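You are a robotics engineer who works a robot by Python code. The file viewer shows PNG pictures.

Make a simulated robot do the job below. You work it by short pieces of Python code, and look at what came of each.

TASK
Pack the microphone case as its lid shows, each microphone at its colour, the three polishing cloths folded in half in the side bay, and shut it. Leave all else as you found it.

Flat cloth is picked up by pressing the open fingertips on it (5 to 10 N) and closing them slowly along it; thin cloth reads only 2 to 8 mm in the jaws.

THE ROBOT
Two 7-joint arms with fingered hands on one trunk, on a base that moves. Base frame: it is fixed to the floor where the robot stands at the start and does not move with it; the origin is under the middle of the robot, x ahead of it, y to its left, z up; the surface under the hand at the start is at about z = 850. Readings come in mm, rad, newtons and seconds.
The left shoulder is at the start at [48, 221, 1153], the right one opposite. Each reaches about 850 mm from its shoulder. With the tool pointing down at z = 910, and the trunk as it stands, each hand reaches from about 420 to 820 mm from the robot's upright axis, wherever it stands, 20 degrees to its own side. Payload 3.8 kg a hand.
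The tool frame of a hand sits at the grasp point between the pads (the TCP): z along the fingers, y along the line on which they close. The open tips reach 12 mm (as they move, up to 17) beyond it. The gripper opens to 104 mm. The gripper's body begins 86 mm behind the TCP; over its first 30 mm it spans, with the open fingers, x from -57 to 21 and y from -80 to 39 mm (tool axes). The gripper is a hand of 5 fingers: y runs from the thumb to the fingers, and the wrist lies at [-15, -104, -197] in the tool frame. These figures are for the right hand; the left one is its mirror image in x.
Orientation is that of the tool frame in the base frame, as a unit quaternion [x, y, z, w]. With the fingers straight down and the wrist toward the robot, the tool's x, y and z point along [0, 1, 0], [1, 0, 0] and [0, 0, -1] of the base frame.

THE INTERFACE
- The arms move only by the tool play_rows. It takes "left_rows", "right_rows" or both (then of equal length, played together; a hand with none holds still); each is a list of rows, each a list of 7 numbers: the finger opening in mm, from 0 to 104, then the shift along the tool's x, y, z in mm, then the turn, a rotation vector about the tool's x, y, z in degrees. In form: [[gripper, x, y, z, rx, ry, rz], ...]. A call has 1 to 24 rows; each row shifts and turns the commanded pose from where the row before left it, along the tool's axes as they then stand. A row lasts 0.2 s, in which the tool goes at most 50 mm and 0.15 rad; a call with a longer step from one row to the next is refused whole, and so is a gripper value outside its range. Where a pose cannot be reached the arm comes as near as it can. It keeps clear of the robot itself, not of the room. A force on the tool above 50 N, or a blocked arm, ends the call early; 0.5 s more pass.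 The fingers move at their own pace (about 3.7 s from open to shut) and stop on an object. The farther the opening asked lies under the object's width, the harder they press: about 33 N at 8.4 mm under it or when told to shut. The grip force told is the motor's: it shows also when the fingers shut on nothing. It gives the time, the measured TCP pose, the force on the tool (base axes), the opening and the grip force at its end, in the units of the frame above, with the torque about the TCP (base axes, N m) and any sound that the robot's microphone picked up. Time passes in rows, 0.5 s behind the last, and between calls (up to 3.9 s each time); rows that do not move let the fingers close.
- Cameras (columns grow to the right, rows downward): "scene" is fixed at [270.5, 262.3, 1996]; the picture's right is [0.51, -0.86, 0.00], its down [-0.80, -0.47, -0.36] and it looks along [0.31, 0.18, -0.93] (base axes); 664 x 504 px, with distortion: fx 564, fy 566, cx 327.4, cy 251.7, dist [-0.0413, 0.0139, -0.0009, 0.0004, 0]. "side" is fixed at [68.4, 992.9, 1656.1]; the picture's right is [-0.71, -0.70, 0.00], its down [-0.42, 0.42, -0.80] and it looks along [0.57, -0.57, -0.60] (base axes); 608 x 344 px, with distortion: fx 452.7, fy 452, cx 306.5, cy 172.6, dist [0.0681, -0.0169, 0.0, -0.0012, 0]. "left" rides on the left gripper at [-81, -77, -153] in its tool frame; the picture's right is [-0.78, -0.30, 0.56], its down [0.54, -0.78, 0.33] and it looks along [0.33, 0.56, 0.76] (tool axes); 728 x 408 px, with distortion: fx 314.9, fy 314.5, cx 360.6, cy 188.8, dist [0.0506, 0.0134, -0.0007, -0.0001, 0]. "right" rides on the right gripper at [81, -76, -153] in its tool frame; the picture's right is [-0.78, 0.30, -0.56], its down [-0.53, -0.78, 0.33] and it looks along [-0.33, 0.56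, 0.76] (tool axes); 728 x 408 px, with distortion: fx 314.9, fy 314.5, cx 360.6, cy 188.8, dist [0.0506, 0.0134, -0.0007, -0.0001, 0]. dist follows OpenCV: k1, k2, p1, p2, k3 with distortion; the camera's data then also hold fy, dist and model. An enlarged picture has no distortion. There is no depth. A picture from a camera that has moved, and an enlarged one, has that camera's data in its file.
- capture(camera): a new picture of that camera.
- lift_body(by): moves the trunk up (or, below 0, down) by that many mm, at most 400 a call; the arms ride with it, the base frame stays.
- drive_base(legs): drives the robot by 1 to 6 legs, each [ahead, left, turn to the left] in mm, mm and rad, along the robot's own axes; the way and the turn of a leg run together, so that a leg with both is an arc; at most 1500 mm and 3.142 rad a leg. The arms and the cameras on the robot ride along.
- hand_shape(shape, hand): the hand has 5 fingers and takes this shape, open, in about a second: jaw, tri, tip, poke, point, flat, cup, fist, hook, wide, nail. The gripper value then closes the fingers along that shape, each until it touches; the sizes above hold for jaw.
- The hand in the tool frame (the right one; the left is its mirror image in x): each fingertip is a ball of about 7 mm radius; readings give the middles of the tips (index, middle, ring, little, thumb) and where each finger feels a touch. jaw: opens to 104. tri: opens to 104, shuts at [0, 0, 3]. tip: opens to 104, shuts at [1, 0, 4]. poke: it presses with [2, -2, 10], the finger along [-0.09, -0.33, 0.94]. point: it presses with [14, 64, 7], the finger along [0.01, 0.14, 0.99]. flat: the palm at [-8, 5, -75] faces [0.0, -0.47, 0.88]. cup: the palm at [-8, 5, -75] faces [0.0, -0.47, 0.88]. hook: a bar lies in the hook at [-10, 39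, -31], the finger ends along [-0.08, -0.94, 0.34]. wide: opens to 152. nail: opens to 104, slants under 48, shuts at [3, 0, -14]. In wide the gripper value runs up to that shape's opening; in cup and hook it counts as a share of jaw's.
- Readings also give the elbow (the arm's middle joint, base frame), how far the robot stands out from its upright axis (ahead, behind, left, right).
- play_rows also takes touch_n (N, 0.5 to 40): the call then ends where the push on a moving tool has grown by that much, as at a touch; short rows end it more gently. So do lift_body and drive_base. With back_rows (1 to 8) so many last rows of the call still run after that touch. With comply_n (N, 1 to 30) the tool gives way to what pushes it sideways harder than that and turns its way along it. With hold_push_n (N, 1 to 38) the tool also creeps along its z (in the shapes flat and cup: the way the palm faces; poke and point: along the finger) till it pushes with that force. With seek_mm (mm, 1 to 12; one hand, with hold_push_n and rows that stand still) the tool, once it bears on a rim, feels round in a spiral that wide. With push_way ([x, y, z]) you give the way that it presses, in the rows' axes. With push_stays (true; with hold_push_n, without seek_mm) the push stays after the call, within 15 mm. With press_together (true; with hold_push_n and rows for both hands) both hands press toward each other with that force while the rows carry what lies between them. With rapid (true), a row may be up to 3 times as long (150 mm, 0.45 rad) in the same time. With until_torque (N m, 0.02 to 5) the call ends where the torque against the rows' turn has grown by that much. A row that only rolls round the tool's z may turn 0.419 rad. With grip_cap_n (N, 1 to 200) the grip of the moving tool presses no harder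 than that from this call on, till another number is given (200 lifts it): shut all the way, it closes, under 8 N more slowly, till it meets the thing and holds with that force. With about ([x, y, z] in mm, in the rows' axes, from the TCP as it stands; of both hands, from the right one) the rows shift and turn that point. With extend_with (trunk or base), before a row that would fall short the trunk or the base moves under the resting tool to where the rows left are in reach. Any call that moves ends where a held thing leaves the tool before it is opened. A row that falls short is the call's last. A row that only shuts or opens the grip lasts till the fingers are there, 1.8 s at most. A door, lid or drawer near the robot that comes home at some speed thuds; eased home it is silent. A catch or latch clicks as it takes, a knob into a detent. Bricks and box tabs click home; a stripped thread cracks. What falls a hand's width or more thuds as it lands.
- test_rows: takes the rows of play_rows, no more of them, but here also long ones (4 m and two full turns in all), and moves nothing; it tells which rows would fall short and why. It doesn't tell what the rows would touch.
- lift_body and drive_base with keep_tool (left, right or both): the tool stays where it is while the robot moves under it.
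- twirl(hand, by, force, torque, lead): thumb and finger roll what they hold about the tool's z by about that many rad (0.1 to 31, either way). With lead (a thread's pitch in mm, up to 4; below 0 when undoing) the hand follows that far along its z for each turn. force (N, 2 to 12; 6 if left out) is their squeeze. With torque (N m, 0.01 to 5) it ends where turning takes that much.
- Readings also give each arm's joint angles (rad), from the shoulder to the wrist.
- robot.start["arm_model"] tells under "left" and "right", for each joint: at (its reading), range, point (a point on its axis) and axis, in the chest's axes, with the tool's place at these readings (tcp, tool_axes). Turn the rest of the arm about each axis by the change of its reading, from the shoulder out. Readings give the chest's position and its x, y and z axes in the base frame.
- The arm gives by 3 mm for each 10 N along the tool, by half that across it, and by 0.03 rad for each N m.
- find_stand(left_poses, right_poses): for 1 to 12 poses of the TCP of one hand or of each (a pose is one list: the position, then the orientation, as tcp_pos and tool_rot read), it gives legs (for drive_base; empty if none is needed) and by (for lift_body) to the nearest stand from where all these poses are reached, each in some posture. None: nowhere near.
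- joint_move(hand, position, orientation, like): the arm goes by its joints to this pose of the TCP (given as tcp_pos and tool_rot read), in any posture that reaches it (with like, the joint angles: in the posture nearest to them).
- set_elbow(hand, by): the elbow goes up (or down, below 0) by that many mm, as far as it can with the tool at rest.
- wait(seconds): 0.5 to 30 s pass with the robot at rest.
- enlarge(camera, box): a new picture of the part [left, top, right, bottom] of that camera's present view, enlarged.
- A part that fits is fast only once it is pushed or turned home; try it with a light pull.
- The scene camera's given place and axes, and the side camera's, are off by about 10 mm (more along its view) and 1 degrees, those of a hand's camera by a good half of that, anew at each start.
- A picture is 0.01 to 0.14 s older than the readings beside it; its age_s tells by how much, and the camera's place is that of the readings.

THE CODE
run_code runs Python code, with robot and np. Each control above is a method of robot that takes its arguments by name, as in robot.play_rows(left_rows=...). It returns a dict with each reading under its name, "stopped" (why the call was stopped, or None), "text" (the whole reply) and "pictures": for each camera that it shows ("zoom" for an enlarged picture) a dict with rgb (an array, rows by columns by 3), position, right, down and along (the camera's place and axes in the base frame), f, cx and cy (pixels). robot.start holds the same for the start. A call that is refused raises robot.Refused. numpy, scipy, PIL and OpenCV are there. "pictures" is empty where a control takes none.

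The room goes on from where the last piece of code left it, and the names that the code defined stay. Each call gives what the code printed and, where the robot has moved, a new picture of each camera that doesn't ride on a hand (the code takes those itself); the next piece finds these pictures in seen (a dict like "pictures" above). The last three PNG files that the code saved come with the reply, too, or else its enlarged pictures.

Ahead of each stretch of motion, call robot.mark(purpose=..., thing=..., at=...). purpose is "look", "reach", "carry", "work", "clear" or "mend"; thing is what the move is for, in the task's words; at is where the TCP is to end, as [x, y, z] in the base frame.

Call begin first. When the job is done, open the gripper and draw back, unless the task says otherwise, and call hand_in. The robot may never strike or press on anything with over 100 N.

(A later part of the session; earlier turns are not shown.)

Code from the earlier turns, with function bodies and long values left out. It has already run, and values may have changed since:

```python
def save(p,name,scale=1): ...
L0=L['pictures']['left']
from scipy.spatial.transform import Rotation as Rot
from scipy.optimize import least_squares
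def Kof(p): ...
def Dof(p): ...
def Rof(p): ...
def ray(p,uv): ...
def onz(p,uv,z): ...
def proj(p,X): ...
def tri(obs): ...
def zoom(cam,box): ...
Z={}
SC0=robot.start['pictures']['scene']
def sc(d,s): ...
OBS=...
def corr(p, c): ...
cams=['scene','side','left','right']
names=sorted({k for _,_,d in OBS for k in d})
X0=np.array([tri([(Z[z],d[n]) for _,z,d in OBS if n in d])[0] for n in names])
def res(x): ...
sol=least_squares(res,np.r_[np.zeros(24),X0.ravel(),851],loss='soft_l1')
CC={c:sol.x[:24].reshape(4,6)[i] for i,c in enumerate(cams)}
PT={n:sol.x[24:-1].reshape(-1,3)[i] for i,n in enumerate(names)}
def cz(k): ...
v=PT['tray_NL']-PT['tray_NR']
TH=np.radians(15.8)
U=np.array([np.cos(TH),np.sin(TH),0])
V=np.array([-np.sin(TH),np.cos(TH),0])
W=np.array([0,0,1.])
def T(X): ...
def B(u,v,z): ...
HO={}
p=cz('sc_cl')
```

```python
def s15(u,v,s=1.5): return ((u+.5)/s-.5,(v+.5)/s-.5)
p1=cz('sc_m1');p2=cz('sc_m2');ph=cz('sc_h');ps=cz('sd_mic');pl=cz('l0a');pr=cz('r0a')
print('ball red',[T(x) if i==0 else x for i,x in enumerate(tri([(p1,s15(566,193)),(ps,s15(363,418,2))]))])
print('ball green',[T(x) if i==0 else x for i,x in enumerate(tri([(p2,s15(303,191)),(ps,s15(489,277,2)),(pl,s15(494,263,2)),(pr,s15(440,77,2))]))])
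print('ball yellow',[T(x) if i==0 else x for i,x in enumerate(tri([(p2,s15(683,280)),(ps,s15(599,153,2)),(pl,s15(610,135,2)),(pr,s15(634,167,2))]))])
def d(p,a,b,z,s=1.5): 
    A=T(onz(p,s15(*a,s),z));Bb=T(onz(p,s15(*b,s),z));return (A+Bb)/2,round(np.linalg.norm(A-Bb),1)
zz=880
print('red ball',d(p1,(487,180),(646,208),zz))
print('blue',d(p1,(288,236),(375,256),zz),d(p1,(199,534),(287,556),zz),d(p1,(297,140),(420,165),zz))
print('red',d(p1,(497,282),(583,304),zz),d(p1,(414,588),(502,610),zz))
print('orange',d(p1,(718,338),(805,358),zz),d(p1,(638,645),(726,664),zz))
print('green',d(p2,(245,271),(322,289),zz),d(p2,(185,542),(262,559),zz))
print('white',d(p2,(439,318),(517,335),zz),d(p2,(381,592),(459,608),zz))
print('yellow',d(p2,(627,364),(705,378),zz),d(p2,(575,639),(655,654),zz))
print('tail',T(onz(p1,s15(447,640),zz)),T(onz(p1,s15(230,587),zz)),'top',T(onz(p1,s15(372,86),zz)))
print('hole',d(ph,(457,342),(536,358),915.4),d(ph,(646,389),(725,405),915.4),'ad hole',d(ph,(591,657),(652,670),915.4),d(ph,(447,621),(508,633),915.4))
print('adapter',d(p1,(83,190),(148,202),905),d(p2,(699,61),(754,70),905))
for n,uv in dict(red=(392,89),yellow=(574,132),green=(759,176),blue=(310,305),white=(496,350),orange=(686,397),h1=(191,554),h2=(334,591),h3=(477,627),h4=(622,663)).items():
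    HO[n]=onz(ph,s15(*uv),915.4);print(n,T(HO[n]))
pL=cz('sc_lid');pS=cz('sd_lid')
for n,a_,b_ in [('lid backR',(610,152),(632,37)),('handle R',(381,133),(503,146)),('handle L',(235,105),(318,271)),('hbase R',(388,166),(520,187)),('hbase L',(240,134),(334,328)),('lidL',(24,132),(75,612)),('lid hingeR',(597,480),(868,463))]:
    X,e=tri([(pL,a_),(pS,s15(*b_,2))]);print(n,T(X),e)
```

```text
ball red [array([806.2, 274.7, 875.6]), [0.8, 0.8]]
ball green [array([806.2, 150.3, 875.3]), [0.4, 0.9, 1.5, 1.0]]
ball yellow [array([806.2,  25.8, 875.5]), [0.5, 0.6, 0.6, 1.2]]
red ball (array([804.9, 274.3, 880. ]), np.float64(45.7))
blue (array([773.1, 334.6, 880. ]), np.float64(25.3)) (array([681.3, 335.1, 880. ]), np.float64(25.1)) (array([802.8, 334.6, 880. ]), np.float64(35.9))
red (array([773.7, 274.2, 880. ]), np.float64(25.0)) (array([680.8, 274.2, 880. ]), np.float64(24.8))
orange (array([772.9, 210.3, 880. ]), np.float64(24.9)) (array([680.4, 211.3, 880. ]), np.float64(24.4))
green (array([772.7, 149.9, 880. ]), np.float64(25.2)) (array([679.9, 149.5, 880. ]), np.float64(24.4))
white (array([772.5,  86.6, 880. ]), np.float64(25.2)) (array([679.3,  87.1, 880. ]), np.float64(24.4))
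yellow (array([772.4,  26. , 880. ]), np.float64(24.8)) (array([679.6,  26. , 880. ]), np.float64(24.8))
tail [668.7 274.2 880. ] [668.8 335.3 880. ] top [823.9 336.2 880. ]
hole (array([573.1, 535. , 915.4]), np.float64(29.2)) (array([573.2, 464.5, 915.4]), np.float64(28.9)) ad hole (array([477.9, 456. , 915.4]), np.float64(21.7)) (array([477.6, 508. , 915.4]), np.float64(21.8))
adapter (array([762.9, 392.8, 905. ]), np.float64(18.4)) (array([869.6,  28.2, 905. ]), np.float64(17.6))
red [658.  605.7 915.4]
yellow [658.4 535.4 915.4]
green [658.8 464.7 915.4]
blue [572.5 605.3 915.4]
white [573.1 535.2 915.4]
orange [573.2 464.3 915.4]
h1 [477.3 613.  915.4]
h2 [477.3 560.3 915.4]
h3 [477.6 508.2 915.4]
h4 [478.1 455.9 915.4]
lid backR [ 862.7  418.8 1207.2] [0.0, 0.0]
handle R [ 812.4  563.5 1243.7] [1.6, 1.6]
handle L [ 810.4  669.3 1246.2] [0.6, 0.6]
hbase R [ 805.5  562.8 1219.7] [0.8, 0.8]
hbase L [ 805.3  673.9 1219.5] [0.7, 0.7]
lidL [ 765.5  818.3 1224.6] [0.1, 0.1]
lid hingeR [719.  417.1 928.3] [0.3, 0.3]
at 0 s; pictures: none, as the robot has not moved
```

```python
Z['sc_f']=zoom('scene',[0,340,220,504]); 
def bright(p,name,g=0.6,s=1.5):
    q=dict(p);q['rgb']=(255*(p['rgb']/255.)**g).astype(np.uint8);save(q,name,s)
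bright(Z['sc_f'],'a.png')
Z['sc_hd']=zoom('scene',[130,320,380,504]); bright(Z['sc_hd'],'b.png')
Z['sd_hd']=zoom('side',[400,0,608,200]); bright(Z['sd_hd'],'c.png',s=2)
p=corr(SC0,CC['scene'])
for z in (450,600,750,850,900): print(z,T(onz(p,(107,399),z)),T(onz(p,(0,369),z)),T(onz(p,(60,504),z)))
print(T([48,221,1153]),T([48,-221,1153]))
```

```text
450 [358.3 797.1 450. ] [ 357.5 1115.6  450. ] [ 84.2 816.  450. ]
600 [355.7 737.  600. ] [ 354.9 1024.6  600. ] [108.2 754.1 600. ]
750 [353.  676.9 750. ] [352.3 933.5 750. ] [132.2 692.2 750. ]
850 [351.2 636.9 850. ] [350.6 872.8 850. ] [148.2 650.9 850. ]
900 [350.4 616.9 900. ] [349.8 842.4 900. ] [156.2 630.3 900. ]
[ 106.4  199.6 1153. ] [ -14.  -225.7 1153. ]
at 0 s; pictures: a.png, b.png, c.png
```

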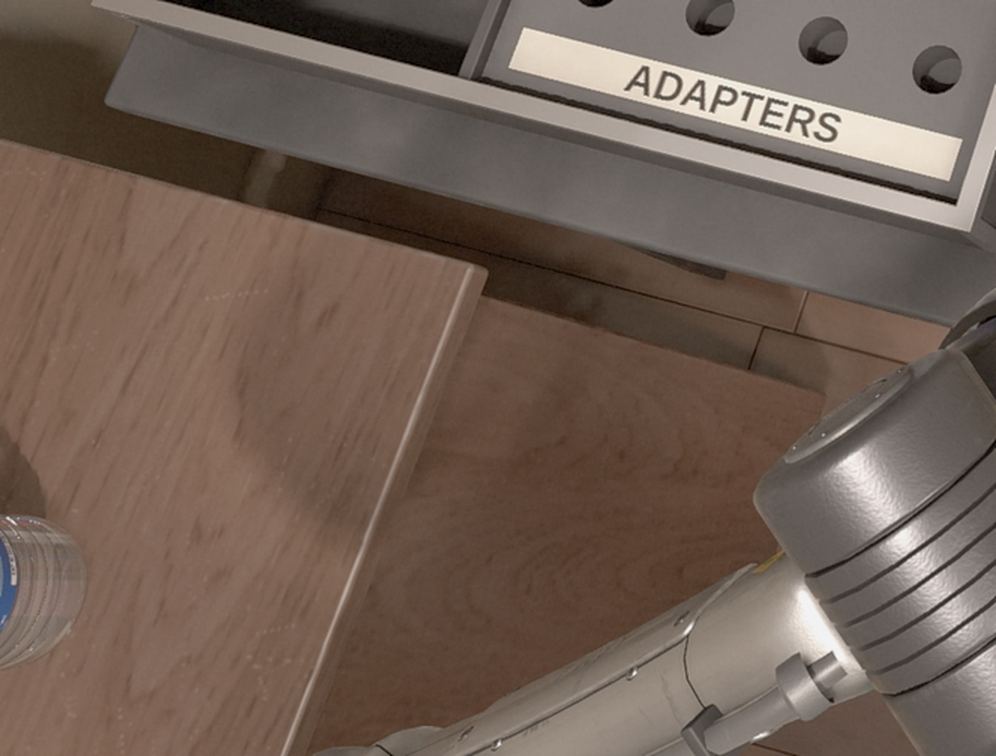

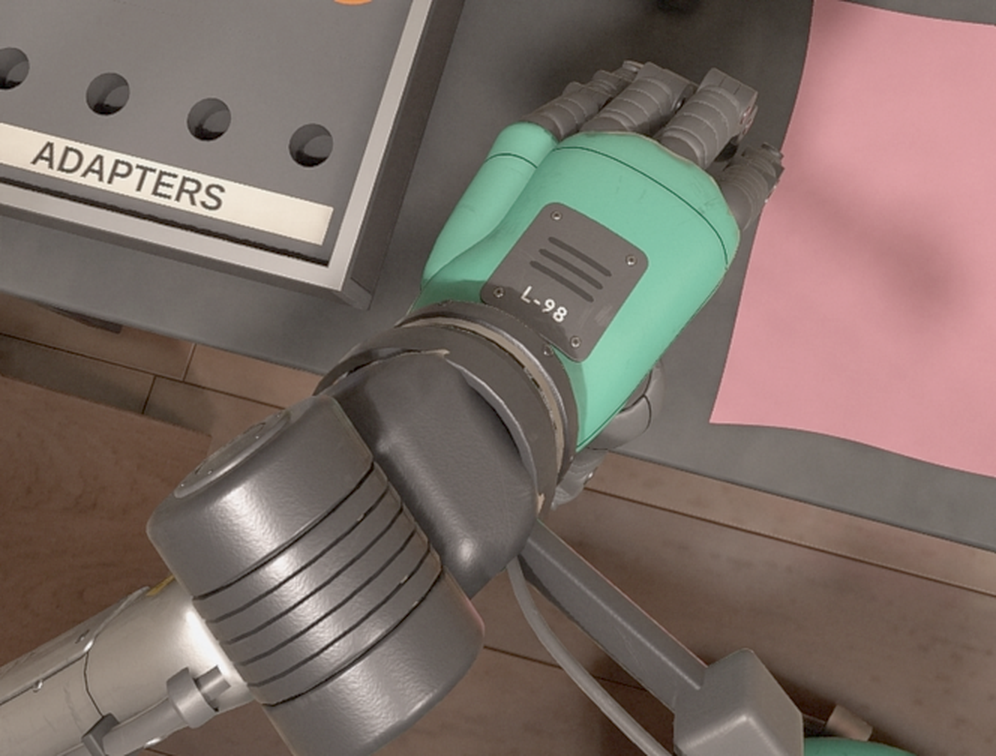

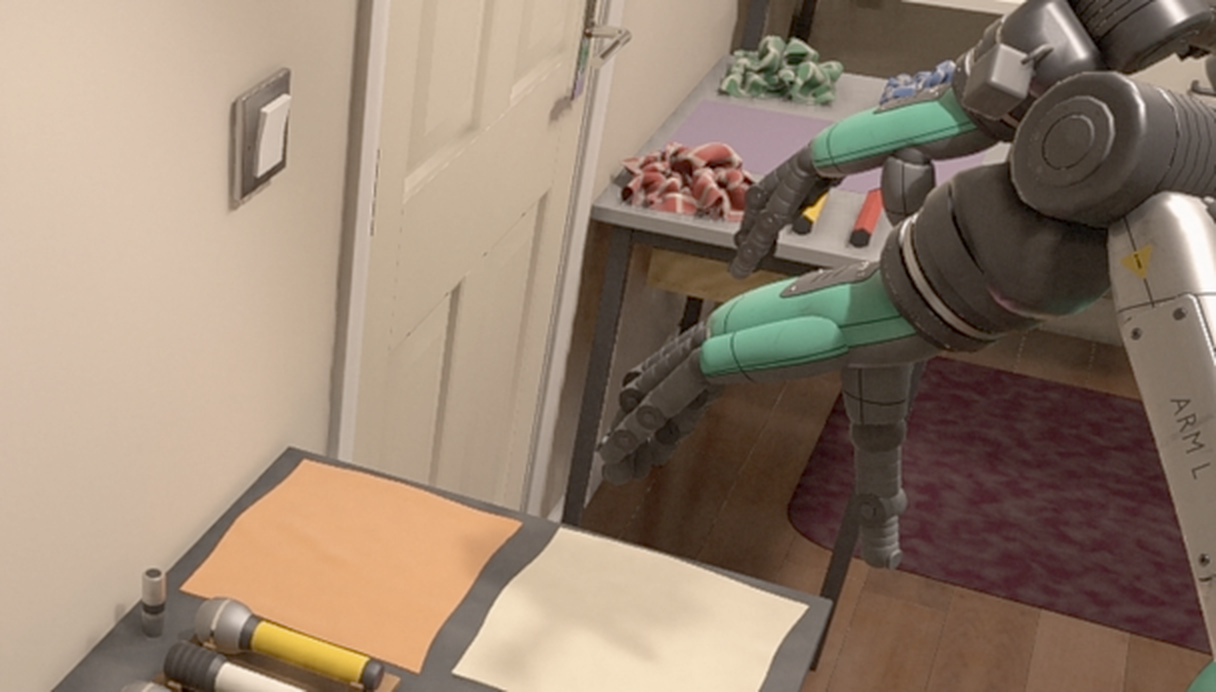

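```python
pf=cz('sc_f')
for z in (400,450,500): print('chair corner',z,T(onz(pf,s15(826,398),z)),T(onz(pf,s15(487,295),z)))
Z['l0b']=zoom('left',[480,200,728,408]); bright(Z['l0b'],'a.png',s=1.5)
Z['r0b']=zoom('right',[0,280,260,408]); bright(Z['r0b'],'b.png',s=1.5)
Z['sd_b']=zoom('side',[440,180,608,344]); bright(Z['sd_b'],'c.png',s=2)
AM=robot.start['arm_model']
def fk(hand,q,chest=None,full=False):
    m=AM[hand];R=np.eye(3);t=np.zeros(3);pts=[]
    for i in range(7):
        p=np.array(m['point'][i]);a=np.array(m['axis'][i]);a=a/np.linalg.norm(a)
        pts.append(R@p+t)
        Ri=Rot.from_rotvec(a*(q[i]-m['at'][i])).as_matrix()
        t=R@(p-Ri@p)+t;R=R@Ri
    P=R@np.array(m['tcp'])+t;A=R@np.array(m['tool_axes']).T
    if chest is not None:
        cp,cA=chest;P=cA@P+cp;A=cA@A;pts=[cA@p+cp for p in pts]
    return (P,A,np.array(pts)) if full else (P,A)
def chest_of(r): return np.array(r['chest position']),np.array(r['chest axes']).T
S=robot.start
for h in('left','right'):
    P,A,pts=fk(h,S[h+'_joint angles'],chest_of(S),True);print(P,pts, np.linalg.norm(pts[3]-pts[1]),np.linalg.norm(pts[5]-pts[3]))
    print(A.T@(pts[5]-P),A.T@(pts[6]-P))
```

```text
chair corner 400 [339.3 588.9 400. ] [345.4 814.1 400. ]
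chair corner 450 [339.1 576.1 450. ] [344.9 794.2 450. ]
chair corner 500 [338.8 563.2 500. ] [344.5 774.3 500. ]
[ 323.6  345.2 1250.6] [[  48.6  151.9 1153.5]
 [  48.6  220.9 1153.5]
 [  30.5  304.5 1172.5]
 [   6.8  498.3 1240. ]
 [  77.4  470.  1318.1]
 [ 220.1  358.6 1448.4]
 [ 253.   359.  1404.3]] 293.53573058466156 329.3228503742822
[  15.  -104.4 -197.3] [  15.   -71.3 -153.3]
[ 428.1   49.5 1229.1] [[  48.6 -152.3 1153.5]
 [  48.6 -221.3 1153.5]
 [ 117.5 -246.  1201.6]
 [ 281.9 -275.8 1322.9]
 [ 310.7 -180.4 1367.3]
 [ 322.1   34.5 1425.4]
 [ 355.5   34.5 1381.8]] 293.51634310853535 329.26264989405877
[ -15.  -104.4 -197.2] [ -15.   -71.3 -153.3]
at 0 s; pictures: a.png, b.png, c.png
```

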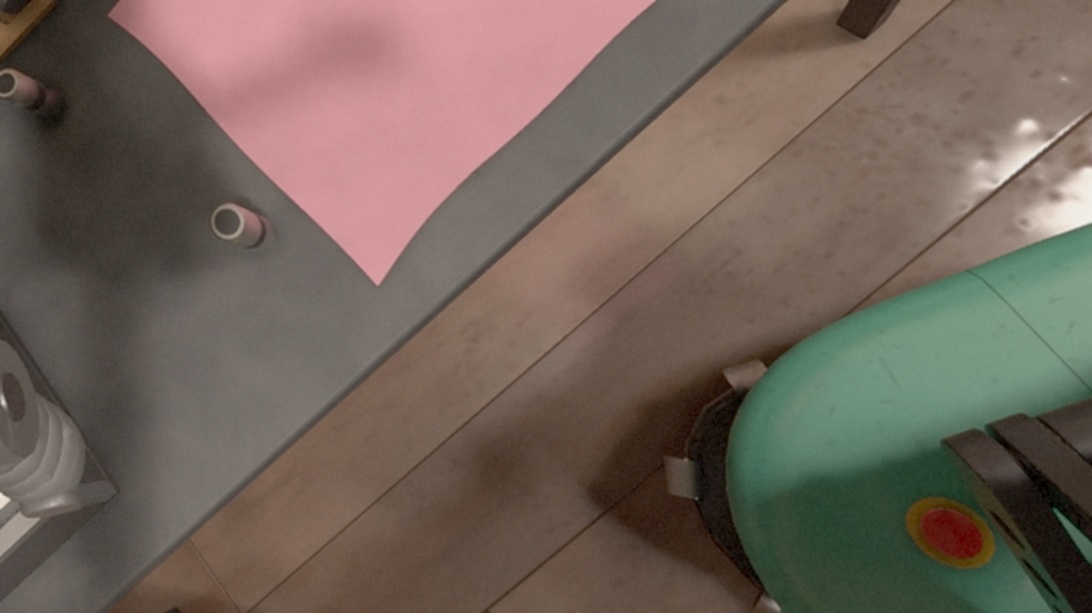

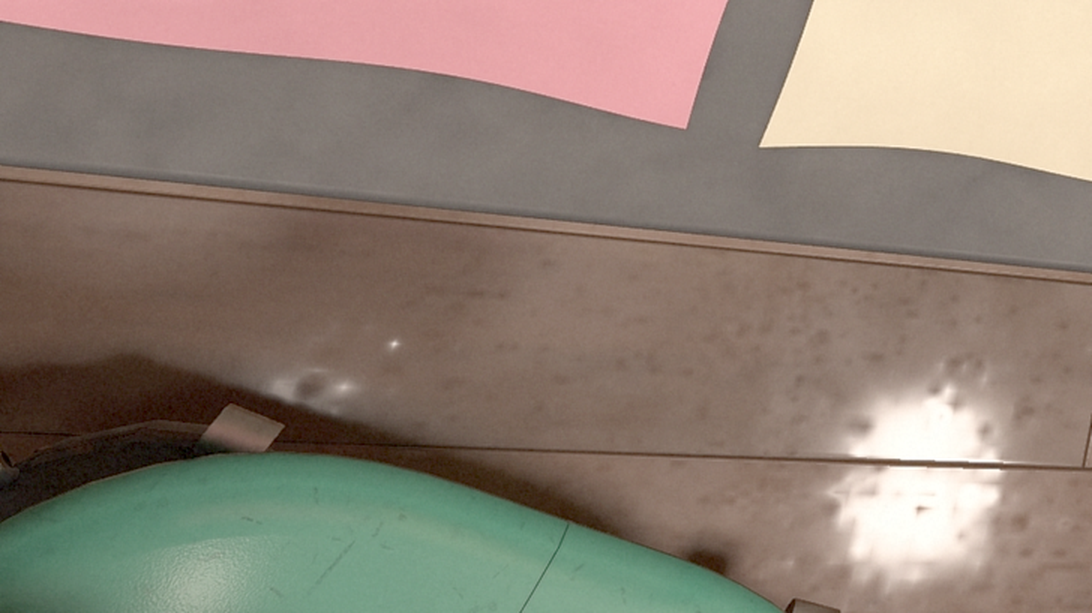

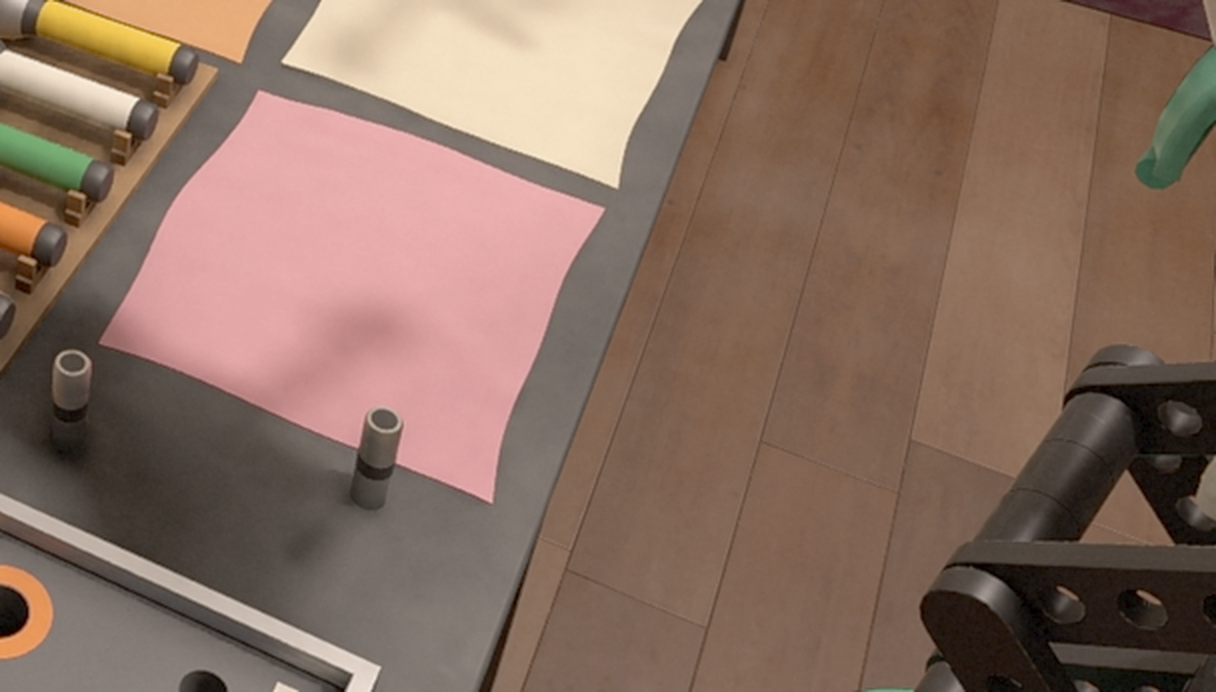

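```python
pl=cz('l0b');pr=cz('r0b');pb=cz('sd_b')
print('clip',tri([(pl,s15(745,376)),(pr,s15(243,428))]))
print('seam',tri([(pl,s15(970,270)),(pr,s15(568,522))]))
for uv in [(666,475),(728,460),(770,368),(870,305),(1090,225),(765,600)]:
    print(uv,onz(pl,s15(*uv),100),onz(pl,s15(*uv),250))
print('leg',T(onz(pl,s15(865,38),0)))
print('knee',tri([(pl,s15(965,440)),(pb,s15(960,600,2))]))
for y in (100,130): 
    o,dd=ray(pb,s15(925,600,2));print(o+dd*(y-o[1])/dd[1])
def quat(A): return Rot.from_matrix(A).as_quat()
def ori(y,z):
    z=np.array(z,float);z/=np.linalg.norm(z);y=np.array(y,float);y=y-z*(y@z);y/=np.linalg.norm(y);return np.array([np.cross(y,z),y,z]).T
def pose(P,A): return [float(x) for x in list(P)+list(quat(A))]
def fs(**k):
    r=robot.find_stand(**k);print(r['text'])
fs(left_poses=[pose(B(760,25,876),ori(V,-W))])
fs(left_poses=[pose(B(760,336,876),ori(V,-W))])
fs(left_poses=[pose(B(658,606,980),ori(V,U-.17*W))])
fs(left_poses=[pose(B(760,25,876),ori(V,-W)),pose(B(760,336,876),ori(V,-W)),pose(B(658,606,980),ori(V,U-.17*W))])
fs(left_poses=[pose(B(500,760,880),ori(-V,-W))],right_poses=[pose(B(630,760,880),ori(V,-W))])
fs(left_poses=[pose(B(564,760,880),ori(V,-W))])
```

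```text
clip (array([222.3, 180.6, 123.8]), [1.7, 1.7])
seam (array([239.3,   1.1, 230. ]), [2.4, 2.4])
(666, 475) [167.1 291.2 100. ] [176.3 287.9 250. ]
(728, 460) [162.3 236.1 100. ] [172.  239.1 250. ]
(770, 368) [219.5 155.7 100. ] [222.7 168.  250. ]
(870, 305) [238.5  52.5 100. ] [239.5  76.6 250. ]
(1090, 225) [ 236.2 -123.   100. ] [237.4 -78.7 250. ]
(765, 600) [ 55.3 280.9 100. ] [ 77.3 278.8 250. ]
leg [ 412.8 -255.8    0. ]
knee (array([161.8, 161.6, 770.2]), [24.2, 24.2])
[158.  100.  697.7]
[155.2 130.  730.1]
legs: [[150.0, 0.0, 0.0], [0.0, 0.0, -0.262]]
by: 0.0
legs: [[150.0, 75.0, 0.0]]
by: 0.0
legs: []
by: 0.0
legs: [[150.0, 0.0, 0.0], [0.0, 0.0, -0.262]]
by: 0.0
legs: [[75.0, 375.0, 0.0], [0.0, 0.0, 1.047]]
by: 0.0
legs: [[75.0, 150.0, 0.0]]
by: 0.0
at 0 s; pictures: scene, side
```

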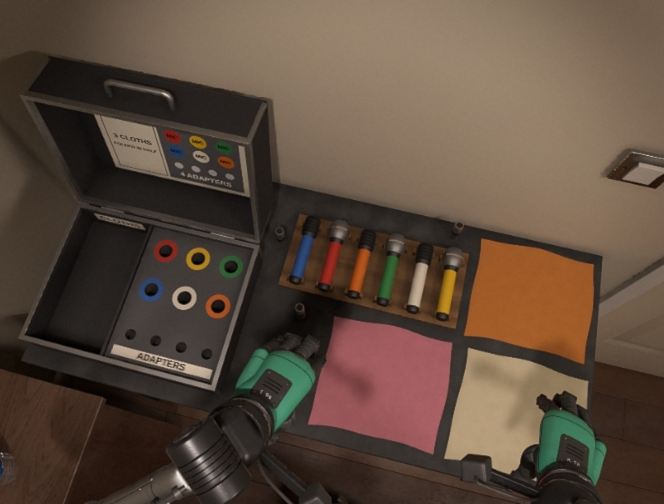

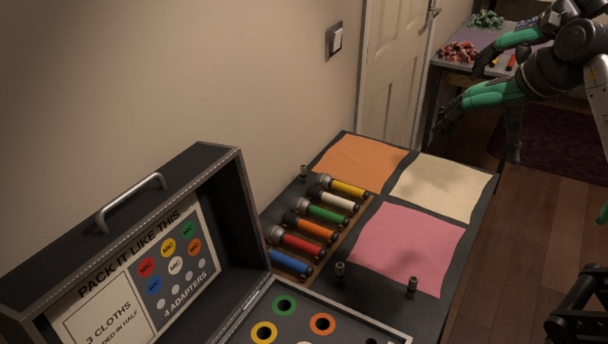

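```python
p=corr(SC0,CC['scene'])
for uv in [(0,130),(35,168),(68,203)]:
    o,dd=ray(p,uv);o=T(o);dd=T(dd);print('corner?',o+dd*(905-o[0])/dd[0])
print('cam px',proj(p,L0['position']))
ST=dict(robot.start)
def upd(r):
    for k,v in r.items():
        if k not in('pictures',): ST[k]=v
    return r
def cur(h): return np.array(ST[h+'_tcp_pos'],float),Rot.from_quat(ST[h+'_tool_rot']).as_matrix()
def rows_from(P,A,seq):
    rows=[]
    for g,P2,A2 in seq:
        d=A.T@(P2-P);r=np.degrees(Rot.from_matrix(A.T@A2).as_rotvec())
        rows.append([float(g)]+[float(x) for x in d]+[float(x) for x in r]);P,A=P2,A2
    return rows
def rz(a): return Rot.from_euler('z',a,degrees=True).as_matrix()
def rax(ax,a): ax=np.array(ax,float);return Rot.from_rotvec(ax/np.linalg.norm(ax)*np.radians(a)).as_matrix()
def rel(stand,P,A):
    # pose as seen from a hypothetical stand (u,v,theta from u), mapped to the present stand
    bx=B(stand[0],stand[1],0);Rb=rz(stand[2]+np.degrees(TH))
    x,y,hd=ST['robot x, y, heading'];Rn=rz(np.degrees(hd))
    return Rn@Rb.T@(P-bx)+np.array([x,y,0]),Rn@Rb.T@A
def test(stand=None,**hs):
    k={}
    for h,seq in hs.items():
        sq=[(g,)+(rel(stand,P,A) if stand is not None else (P,A)) for g,P,A in seq]
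        k[h+'_rows']=rows_from(*cur(h),sq)
    r=robot.test_rows(**k);return r
D0=ori(U,-W)
def hl(yaw=0,roll=0,pitch=0):
    # fingers down, y along u; yaw about up, roll about tool y, pitch about tool x
    return rz(yaw)@D0@rax([1,0,0],pitch)@rax([0,1,0],roll)
r=test(stand=(170,20,-10),left=[(60,B(766,-84,950),hl(-15,-8)),(60,B(766,-84,860),hl(-15,-8))],right=[(60,B(766,-224,950),hl(15,8)),(60,B(766,-224,860),hl(15,8))])
print(r)
print(T(hl(-15,-8)@np.array([-81,-77,-153])),T(hl(-15,8)@np.array([-81,-77,-153])))
```

```text
corner? [ 905.  1188.2  780.9]
corner? [ 905.  1192.   585.9]
corner? [ 905.  1193.2  359.4]
cam px [316.4 491.2]
{'stopped': None, 'text': 'left hand would fall short: row 1, 2 (row 1: joint 1, 2 at its end (1 is at the shoulder); short by 58.0 mm and 0.017 rad; another posture of the arm reaches the last pose; with extend_with the robot looks for a place from which the rows are in reach)\nleft fingertips at the last pose, as now bent (base frame): [[662.0, -18.0, 858.0], [664.0, -1.0, 855.0], [667.0, 16.0, 856.0], [665.0, 34.0, 873.0], [546.0, -1.0, 858.0]]\nright fingertips at the last pose, as now bent (base frame): [[678.0, -113.0, 858.0], [686.0, -128.0, 855.0], [693.0, -144.0, 856.0], [699.0, -161.0, 873.0], [574.0, -168.0, 858.0]]', 'left hand would fall short': 'row 1, 2 (row 1: joint 1, 2 at its end (1 is at the shoulder); short by 58.0 mm and 0.017 rad; another posture of the arm reaches the last pose; with extend_with the robot looks for a place from which the rows are in reach)', 'left fingertips at the last pose, as now bent (base frame)': [[662.0, -18.0, 858.0], [664.0, -1.0, 855.0], [667.0, 16.0, 856.0], [665.0, 34.0, 873.0], [546.0, -1.0, 858.0]], 'right fingertips at the last pose, as now bent (base frame)': [[678.0, -113.0, 858.0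], [686.0, -128.0, 855.0], [693.0, -144.0, 856.0], [699.0, -161.0, 873.0], [574.0, -168.0, 858.0]], 'pictures': {}}
[-89.6 -37.  162.8] [-100.6  -78.1  140.2]
at 0 s; pictures: scene, side
```

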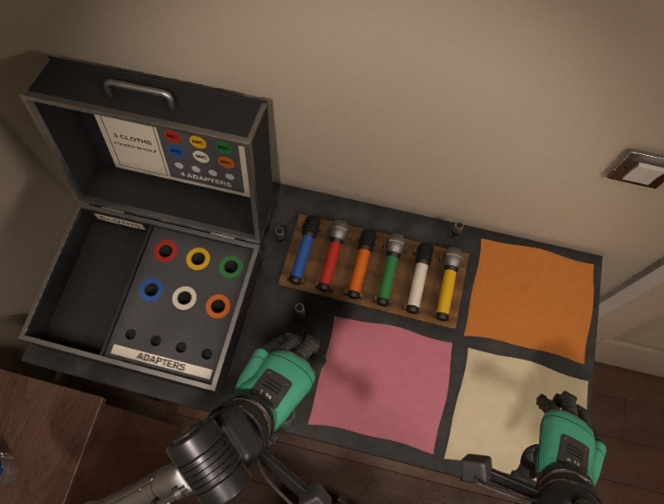

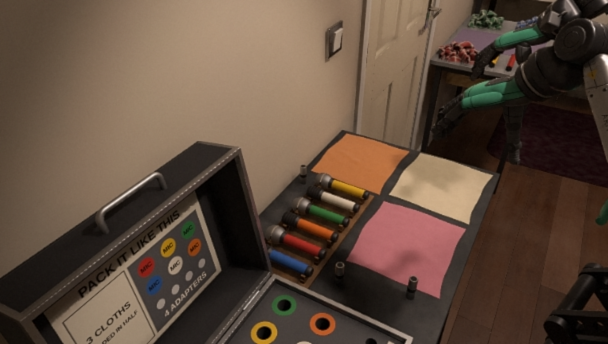

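```python
DX=ori([1,0,0],-W)
for x in (720,750,780,810,840,870,900):
    r=robot.test_rows(right_rows=rows_from(*cur('right'),[(60,np.array([600,-220,1000.]),DX),(60,np.array([x,-220,870.]),DX)]))
    print(x,r['text'].split('\n')[0],'|',robot.find_stand(right_poses=[pose([x,-220,870.],DX)])['text'].replace('\n',' '))
for z in (300,450,600): print(proj(L0,B(339,576+(450-z)*.26,z)))
```

```text
720 every row is in reach | legs: [[75.0, 0.0, 0.0]] by: 0.0
750 every row is in reach | legs: [[75.0, 0.0, 0.0]] by: -100.0
780 right hand would fall short: row 2 (row 2: joint 7 at its end (1 is at the shoulder); short by 11.0 mm and 0.0 rad; the last pose is in reach with the trunk moved by -150.0 mm; with extend_with the robot looks for a place from which the rows are in reach) | legs: [[150.0, 0.0, 0.0]] by: 0.0
810 right hand would fall short: row 2 (row 2: joint 7 at its end (1 is at the shoulder); short by 44.0 mm and 0.0 rad; the last pose is in reach with the trunk moved by -100.0 mm; with extend_with the robot looks for a place from which the rows are in reach) | legs: [[150.0, 0.0, 0.0]] by: -100.0
840 right hand would fall short: row 2 (row 2: joint 7 at its end (1 is at the shoulder); short by 75.0 mm and 0.0 rad; the last pose is in reach with the trunk moved by -200.0 mm; with extend_with the robot looks for a place from which the rows are in reach) | legs: [[150.0, 0.0, 0.0]] by: -100.0
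870 right hand would fall short: row 2 (row 2: joint 7 at its end (1 is at the shoulder); short by 106.0 mm and 0.0 rad; no clear posture reaches the last pose from here; it does with the base 100.0 mm ahead and 0.0 to the left and the trunk moved by -150.0; with extend_with the robot looks for a place from which the rows are in reach) | legs: [[150.0, 0.0, 0.0], [0.0, 0.0, 0.262]] by: -100.0
900 right hand would fall short: row 2 (row 2: joint 7 at its end (1 is at the shoulder); short by 136.0 mm and 0.0 rad; no clear posture reaches the last pose from here; it does with the base 200.0 mm ahead and 0.0 to the left; with extend_with the robot looks for a place from which the rows are in reach) | legs: [[150.0, 0.0, 0.0], [0.0, 0.0, 0.262]] by: -200.0
[472.  416.4]
[465.3 419.5]
[456.1 423.7]
at 0 s; pictures: scene, side
```

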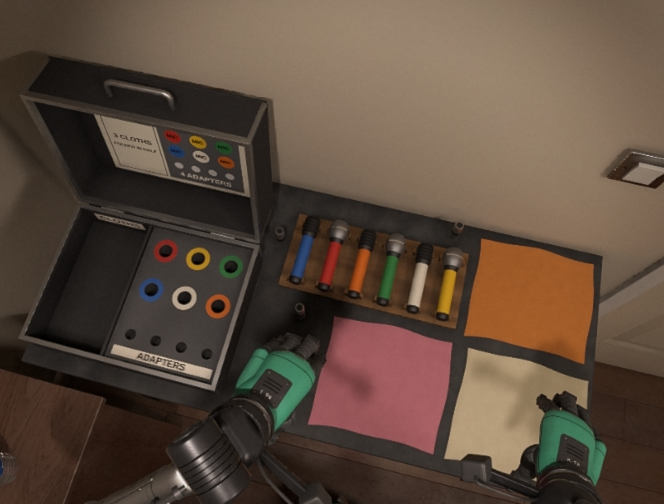

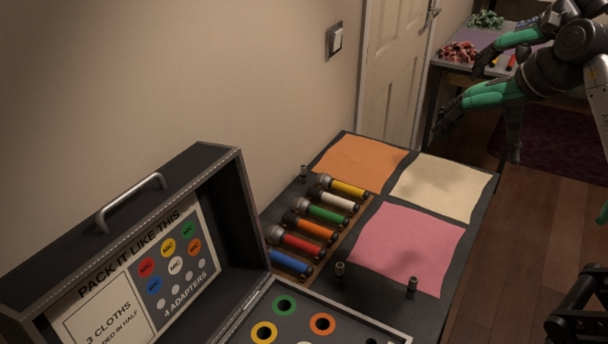

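```python
def mir(h): return np.array([-1,1,1.]) if h=='left' else np.ones(3)
def wrist(h,P,A): return P+A@(mir(h)*np.array([-15,-104.4,-197.3]))
def _un(v): v=np.array(v,float);return v/np.linalg.norm(v)
def _rot(a,t):
    K=np.array([[0,-a[2],a[1]],[a[2],0,-a[0]],[-a[1],a[0],0]]);return np.eye(3)+np.sin(t)*K+(1-np.cos(t))*K@K
def sub1(w,p,q):
    p=p-w*(w@p);q=q-w*(w@q);return np.arctan2(w@np.cross(p,q),p@q)
def sph(w1,w2,w3,R):
    # R = Rw1(a) Rw2(b) Rw3(c)
    p=w3;q=R@w3;c=w1@w2
    al=(c*(w2@p)-w1@q)/(c*c-1);be=(c*(w1@q)-w2@p)/(c*c-1)
    g2=(1-al*al-be*be-2*al*be*c)/np.linalg.norm(np.cross(w1,w2))**2
    if g2<0: return []
    out=[]
    for g in(np.sqrt(g2),-np.sqrt(g2)):
        z=al*w1+be*w2+g*np.cross(w1,w2);b_=sub1(w2,p,z);a_=sub1(w1,z,q)
        x=_un(np.cross(w3,w2));c_=sub1(w3,x,(_rot(w1,a_)@_rot(w2,b_)).T@R@x);out.append((a_,b_,c_))
    return out
def ikall(h,P,A,chest,n=72):
    m=AM[h];cp,cA=chest;P=cA.T@(P-cp);A=cA.T@A
    pt=np.array(m['point']);ax=[_un(a) for a in m['axis']];at=np.array(m['at']);rg=np.array(m['range'])
    Sx=pt[1];Wc=wrist(h,P,A);dist=np.linalg.norm(Wc-Sx)
    q4=np.linspace(rg[3,0],rg[3,1],300);Ws=np.array([pt[3]+_rot(ax[3],q-at[3])@(pt[5]-pt[3]) for q in q4]);ds=np.linalg.norm(Ws-Sx,axis=1)
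    i0=ds.argmax()
    if dist>ds[i0] or dist<ds[-1]: return dist,[]
    q=np.interp(-dist,-ds[i0:],q4[i0:]);R4=_rot(ax[3],q-at[3]);w0=_un(pt[3]+R4@(pt[5]-pt[3])-Sx);w1=_un(Wc-Sx)
    k=np.cross(w0,w1);Ra=_rot(_un(k),np.arctan2(np.linalg.norm(k),w0@w1));out=[]
    A0=Rot.from_matrix(np.array(m['tool_axes']).T).as_matrix()
    for sw in np.arange(n)*2*np.pi/n:
        Rs=_rot(w1,sw)@Ra;E=Sx+Rs@(pt[3]-Sx)
        for s1 in sph(ax[0],ax[1],ax[2],Rs):
            for s2 in sph(ax[4],ax[5],ax[6],(Rs@R4).T@A@A0.T):
                qq=np.array(list(s1)+[q-at[3]]+list(s2))+at;mid=rg.mean(1);qq=(qq-mid+np.pi)%(2*np.pi)-np.pi+mid
                mg=np.minimum(qq-rg[:,0],rg[:,1]-qq)
                if mg.min()>0: out.append((float(mg.min()),qq,cA@E+cp))
    return dist,out
CH0=(np.array([9.1,3.6,1158.6]),np.array(S['chest axes']).T)
def chest_at(stand,ch=None):
    cp,cA=ch or CH0;Rb=rz(stand[2]+np.degrees(TH));return B(stand[0],stand[1],0)+Rb@cp,Rb@cA
def show(h,P,A,stand=None,ch=None,tag=''):
    d_,o=ikall(h,P,A,chest_at(stand,ch) if stand is not None else chest_of(ST))
    s=1 if h=='left' else -1
    out=f'{tag} {h} d={d_:.0f}'
    for br in(1,-1):
        oo=[x for x in o if x[1][5]*s*br<0]
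        if oo:
            b_=max(oo,key=lambda x:x[0]);out+=f' | br{br} n={len(oo)} mg={b_[0]:.2f} q={np.round(b_[1],1)} E={np.round(T(b_[2]))}'
    print(out);return o
o=show('left',*cur('left'));o=show('right',*cur('right'))
print('pink');st=(130,115,0)
show('left',B(519,185,860),hl(-15,-8),st);show('right',B(519,45,860),hl(15,8),st)
print('orange');st=(160,50,-20)
show('left',B(766,-84,860),hl(-15,-8),st);show('right',B(766,-224,860),hl(15,8),st)
print('bay')
for st in[(160,200,40),(160,200,50),(170,230,45)]:
  for pit in(0,15,30):
    show('left',B(494,770,900),hl(75,-8,pit),st,tag=f'{st}{pit}');show('right',B(634,770,900),hl(90,8,pit),st)
print(T(hl(90,0,20)[:,2]))
```

```text
left d=368 | br1 n=15 mg=0.44 q=[ 0.9  2.   0.   2.1  2.1 -1.5  0.5] E=[ 108.  471. 1266.] | br-1 n=15 mg=0.35 q=[ 0.9  2.   0.1  2.1 -1.1  1.6 -2.6] E=[ 125.  475. 1253.]
 right d=463 | br1 n=14 mg=0.44 q=[ 2.5  0.3 -1.6  1.7 -1.4  1.6 -1.8] E=[ 161. -335. 1363.] | br-1 n=14 mg=0.44 q=[ 2.5  0.3 -1.6  1.7  1.7 -1.6  1.4] E=[ 161. -335. 1363.]
pink
 left d=283 | br1 n=35 mg=0.12 q=[ 2.   0.9 -2.2  2.4  0.6 -0.9  1.7] E=[ 381.  549. 1188.] | br-1 n=25 mg=0.12 q=[ 2.   0.9 -2.2  2.4 -2.5  0.9 -1.5] E=[ 381.  549. 1188.]
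 right d=281 | br1 n=27 mg=0.11 q=[ 2.2  0.8 -2.4  2.4 -2.5  0.8 -1.3] E=[ 386. -293. 1237.] | br-1 n=36 mg=0.11 q=[ 2.2  0.8 -2.4  2.4  0.6 -0.8  1.8] E=[ 386. -293. 1237.]
orange
 left d=483 | br1 n=33 mg=0.95 q=[ 1.5  0.6 -1.6  1.6  0.8 -1.1  1.3] E=[ 567.  291. 1100.] | br-1 n=24 mg=0.67 q=[ 1.7  0.6 -1.9  1.6 -2.2  0.9 -1.7] E=[ 574.  282. 1150.]
 right d=567 | br1 n=15 mg=0.21 q=[ 1.  -0.  -0.2  1.  -2.6  1.3  2.8] E=[ 359. -241.  982.] | br-1 n=35 mg=0.83 q=[ 1.5  0.4 -1.6  1.   1.6 -0.8 -0. ] E=[ 356. -353. 1104.]
bay
(160, 200, 40)0 left d=469 | br1 n=36 mg=0.76 q=[ 1.7  0.8 -1.7  1.6  0.9 -1.2  1.7] E=[ 102.  693. 1150.] | br-1 n=27 mg=0.67 q=[ 1.8  0.8 -1.9  1.6 -2.2  1.2 -1.4] E=[ 105.  692. 1167.]
 right d=693
(160, 200, 40)15 left d=509 | br1 n=38 mg=0.78 q=[ 1.7  0.8 -1.7  1.4  1.3 -1.2  1.4] E=[ 116.  690. 1156.] | br-1 n=31 mg=0.78 q=[ 1.7  0.8 -1.7  1.4 -1.9  1.2 -1.7] E=[ 116.  690. 1156.]
 right d=738
(160, 200, 40)30 left d=557 | br1 n=42 mg=0.73 q=[ 1.8  0.7 -1.8  1.1  1.6 -1.3  1.2] E=[ 145.  682. 1161.] | br-1 n=36 mg=0.73 q=[ 1.8  0.7 -1.8  1.1 -1.5  1.3 -2. ] E=[ 145.  682. 1161.]
 right d=789
(160, 200, 50)0 left d=508 | br1 n=33 mg=0.81 q=[ 1.7  0.5 -1.8  1.4  1.  -1.2  1.6] E=[ 102.  663. 1151.] | br-1 n=25 mg=0.71 q=[ 1.8  0.5 -1.9  1.4 -2.1  1.1 -1.5] E=[ 105.  662. 1166.]
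 right d=654
(160, 200, 50)15 left d=549 | br1 n=34 mg=0.81 q=[ 1.7  0.4 -1.7  1.2  1.3 -1.2  1.3] E=[ 122.  657. 1154.] | br-1 n=27 mg=0.81 q=[ 1.7  0.4 -1.7  1.2 -1.8  1.2 -1.8] E=[ 122.  657. 1154.]
 right d=700
(160, 200, 50)30 left d=596 | br1 n=39 mg=0.69 q=[ 1.7  0.3 -1.7  0.8  1.6 -1.3  1. ] E=[ 163.  638. 1149.] | br-1 n=32 mg=0.69 q=[ 1.7  0.3 -1.7  0.8 -1.5  1.3 -2.1] E=[ 163.  638. 1149.]
 right d=751
(170, 230, 45)0 left d=463 | br1 n=34 mg=0.73 q=[ 1.7  0.7 -1.7  1.7  0.9 -1.3  1.7] E=[ 103.  711. 1148.] | br-1 n=26 mg=0.66 q=[ 1.8  0.7 -1.8  1.7 -2.2  1.2 -1.4] E=[ 106.  710. 1166.]
 right d=643
(170, 230, 45)15 left d=502 | br1 n=34 mg=0.76 q=[ 1.7  0.6 -1.7  1.5  1.2 -1.2  1.5] E=[ 114.  709. 1156.] | br-1 n=26 mg=0.76 q=[ 1.7  0.6 -1.7  1.5 -1.9  1.2 -1.7] E=[ 114.  709. 1156.]
 right d=688
(170, 230, 45)30 left d=549 | br1 n=36 mg=0.73 q=[ 1.8  0.6 -1.8  1.2  1.6 -1.3  1.2] E=[ 140.  701. 1161.] | br-1 n=29 mg=0.73 q=[ 1.8  0.6 -1.8  1.2 -1.5  1.3 -1.9] E=[ 140.  701. 1161.]
 right d=739
[-0.  -0.3 -0.9]
at 0 s; pictures: none, as the robot has not moved
```

```python
def brief(r):
    upd(r);s=f"t={r.get('time_s')} stopped={r['stopped']}"
    for h in('left','right'):
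        if h+'_tcp_pos' in r:
            s+=f"\n {h}: T={T(r[h+'_tcp_pos'])} w={r[h+'_width']} gf={r[h+'_grasp_force']} F={T(r[h+'_wrist_force'])} q={r[h+'_joint angles']} E={T(r[h+'_elbow'])}"
    print(s)
robot.mark(purpose='reach',thing='pink polishing cloth',at=[float(x) for x in B(519,205,860)])
r=upd(robot.hand_shape(shape='tri',hand='left'));print(r['text'])
r=upd(robot.hand_shape(shape='tri',hand='right'))
r=upd(robot.lift_body(by=-120));print(r['text'])
```

```text
time_s: 0.9
left_tcp_pos: [323.9, 345.6, 1250.1]
left_tool_rot: [0.706, 0.708, 0.001, -0.004]
left_wrist_force: [0.0, 0.0, 0.1]
left_wrist_torque: [0.01, 0.01, 0.0]
left_width: 102.2
left_grasp_force: 0.1
left_shape: tri
left_fingertips: [[-8.3, 57.8, 3.2], [9.5, 59.5, 3.8], [24.7, -7.8, -49.5], [36.4, -9.1, -55.7], [0.1, -58.4, 1.8]]
left_joint angles: [0.894, 1.874, 0.152, 2.073, 1.962, -1.66, 0.522]
left_elbow: [7.0, 498.0, 1240.2]
right_tcp_pos: [428.7, 49.6, 1228.7]
right_tool_rot: [0.709, 0.705, 0.004, 0.001]
right_wrist_force: [0.1, 0.2, 0.1]
right_wrist_torque: [-0.03, 0.02, -0.01]
right_width: 103.7
right_grasp_force: 0.0
right_shape: jaw
right_fingertips: [[5.5, 57.9, 2.6], [-11.0, 59.3, 4.0], [-28.2, 59.2, -0.2], [-42.0, 57.1, -19.8], [0.0, -59.3, 2.0]]
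right_joint angles: [2.314, 0.286, -1.384, 1.66, -1.599, 1.749, -1.77]
right_elbow: [282.0, -276.2, 1323.0]
trunk travel left (down, up): [-231.0, 225.0]
robot x, y, heading: [-0.1, -3.7, -0.005]
stands out: [500.0, 320.0, 570.0, 340.0]
chest position: [9.1, -0.1, 1158.6]
chest axes: [[0.991, 0.0, -0.134], [0.0, 1.0, -0.0001], [0.134, 0.0001, 0.991]]
time_s: 3.9
left_tcp_pos: [322.5, 345.8, 1131.0]
left_tool_rot: [0.706, 0.708, 0.002, -0.002]
left_wrist_force: [0.3, -0.1, -0.1]
left_wrist_torque: [0.03, 0.04, 0.01]
left_width: 102.2
left_grasp_force: 0.0
left_shape: tri
left_fingertips: [[-8.3, 57.8, 3.2], [9.5, 59.5, 3.8], [25.6, -7.0, -55.1], [36.1, -8.6, -62.2], [-1.0, -59.6, 1.9]]
left_joint angles: [1.176, 1.745, 0.26, 2.089, 1.97, -1.894, 0.586]
left_elbow: [70.9, 507.1, 1074.1]
right_tcp_pos: [426.5, 49.7, 1110.8]
right_tool_rot: [0.71, 0.705, 0.002, 0.002]
right_wrist_force: [-0.3, 0.1, -0.2]
right_wrist_torque: [0.0, -0.05, -0.01]
right_width: 102.2
right_grasp_force: 0.0
right_shape: tri
right_fingertips: [[7.5, 57.8, 1.9], [-9.2, 58.7, 3.9], [-25.4, -6.5, -54.9], [-35.8, -8.0, -62.0], [0.4, -60.1, 1.6]]
right_joint angles: [2.436, 0.251, -1.199, 1.726, -1.614, 1.93, -1.688]
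right_elbow: [337.0, -267.1, 1177.0]
trunk travel left (down, up): [-111.0, 345.0]
robot x, y, heading: [-0.1, -3.7, -0.005]
stands out: [500.0, 320.0, 580.0, 330.0]
chest position: [57.9, -0.0, 1027.0]
chest axes: [[0.9524, 0.0, -0.3048], [0.0, 1.0, -0.0001], [0.3048, 0.0001, 0.9524]]
at 4 s; pictures: scene, side
```

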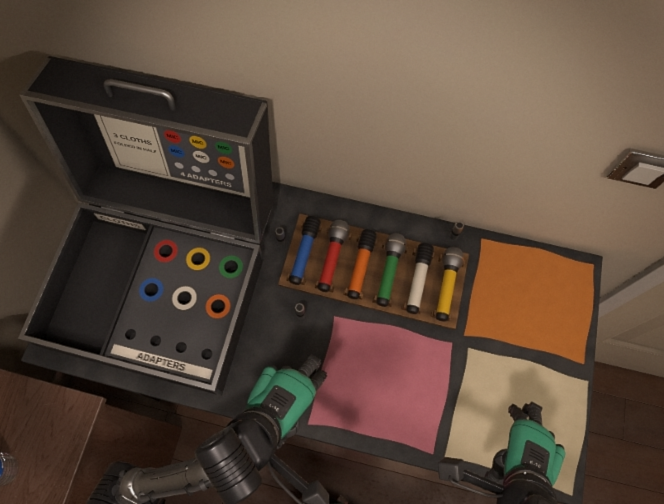

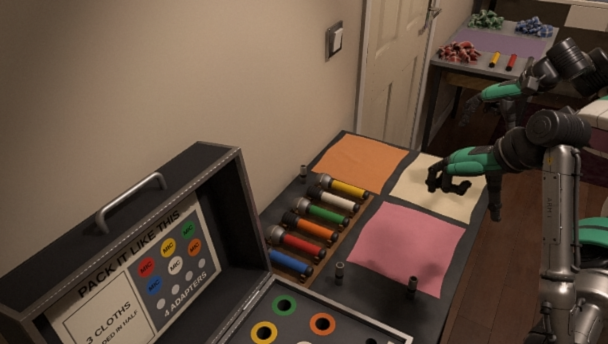

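```python
def cap(h): return robot.capture(camera=h)['pictures'][h]
L1=cap('left');R1=cap('right');Z['l0_1']=L1;Z['r0_1']=R1
bright(L1,'a.png',0.7,2)
Z['sd_h1']=zoom('side',[400,90,608,240]);bright(Z['sd_h1'],'b.png',0.7,2)
Z['sc_f1']=zoom('scene',[60,350,360,504]);bright(Z['sc_f1'],'c.png',0.6,1.5)
```

```text
at 4 s; pictures: a.png, b.png, c.png
```

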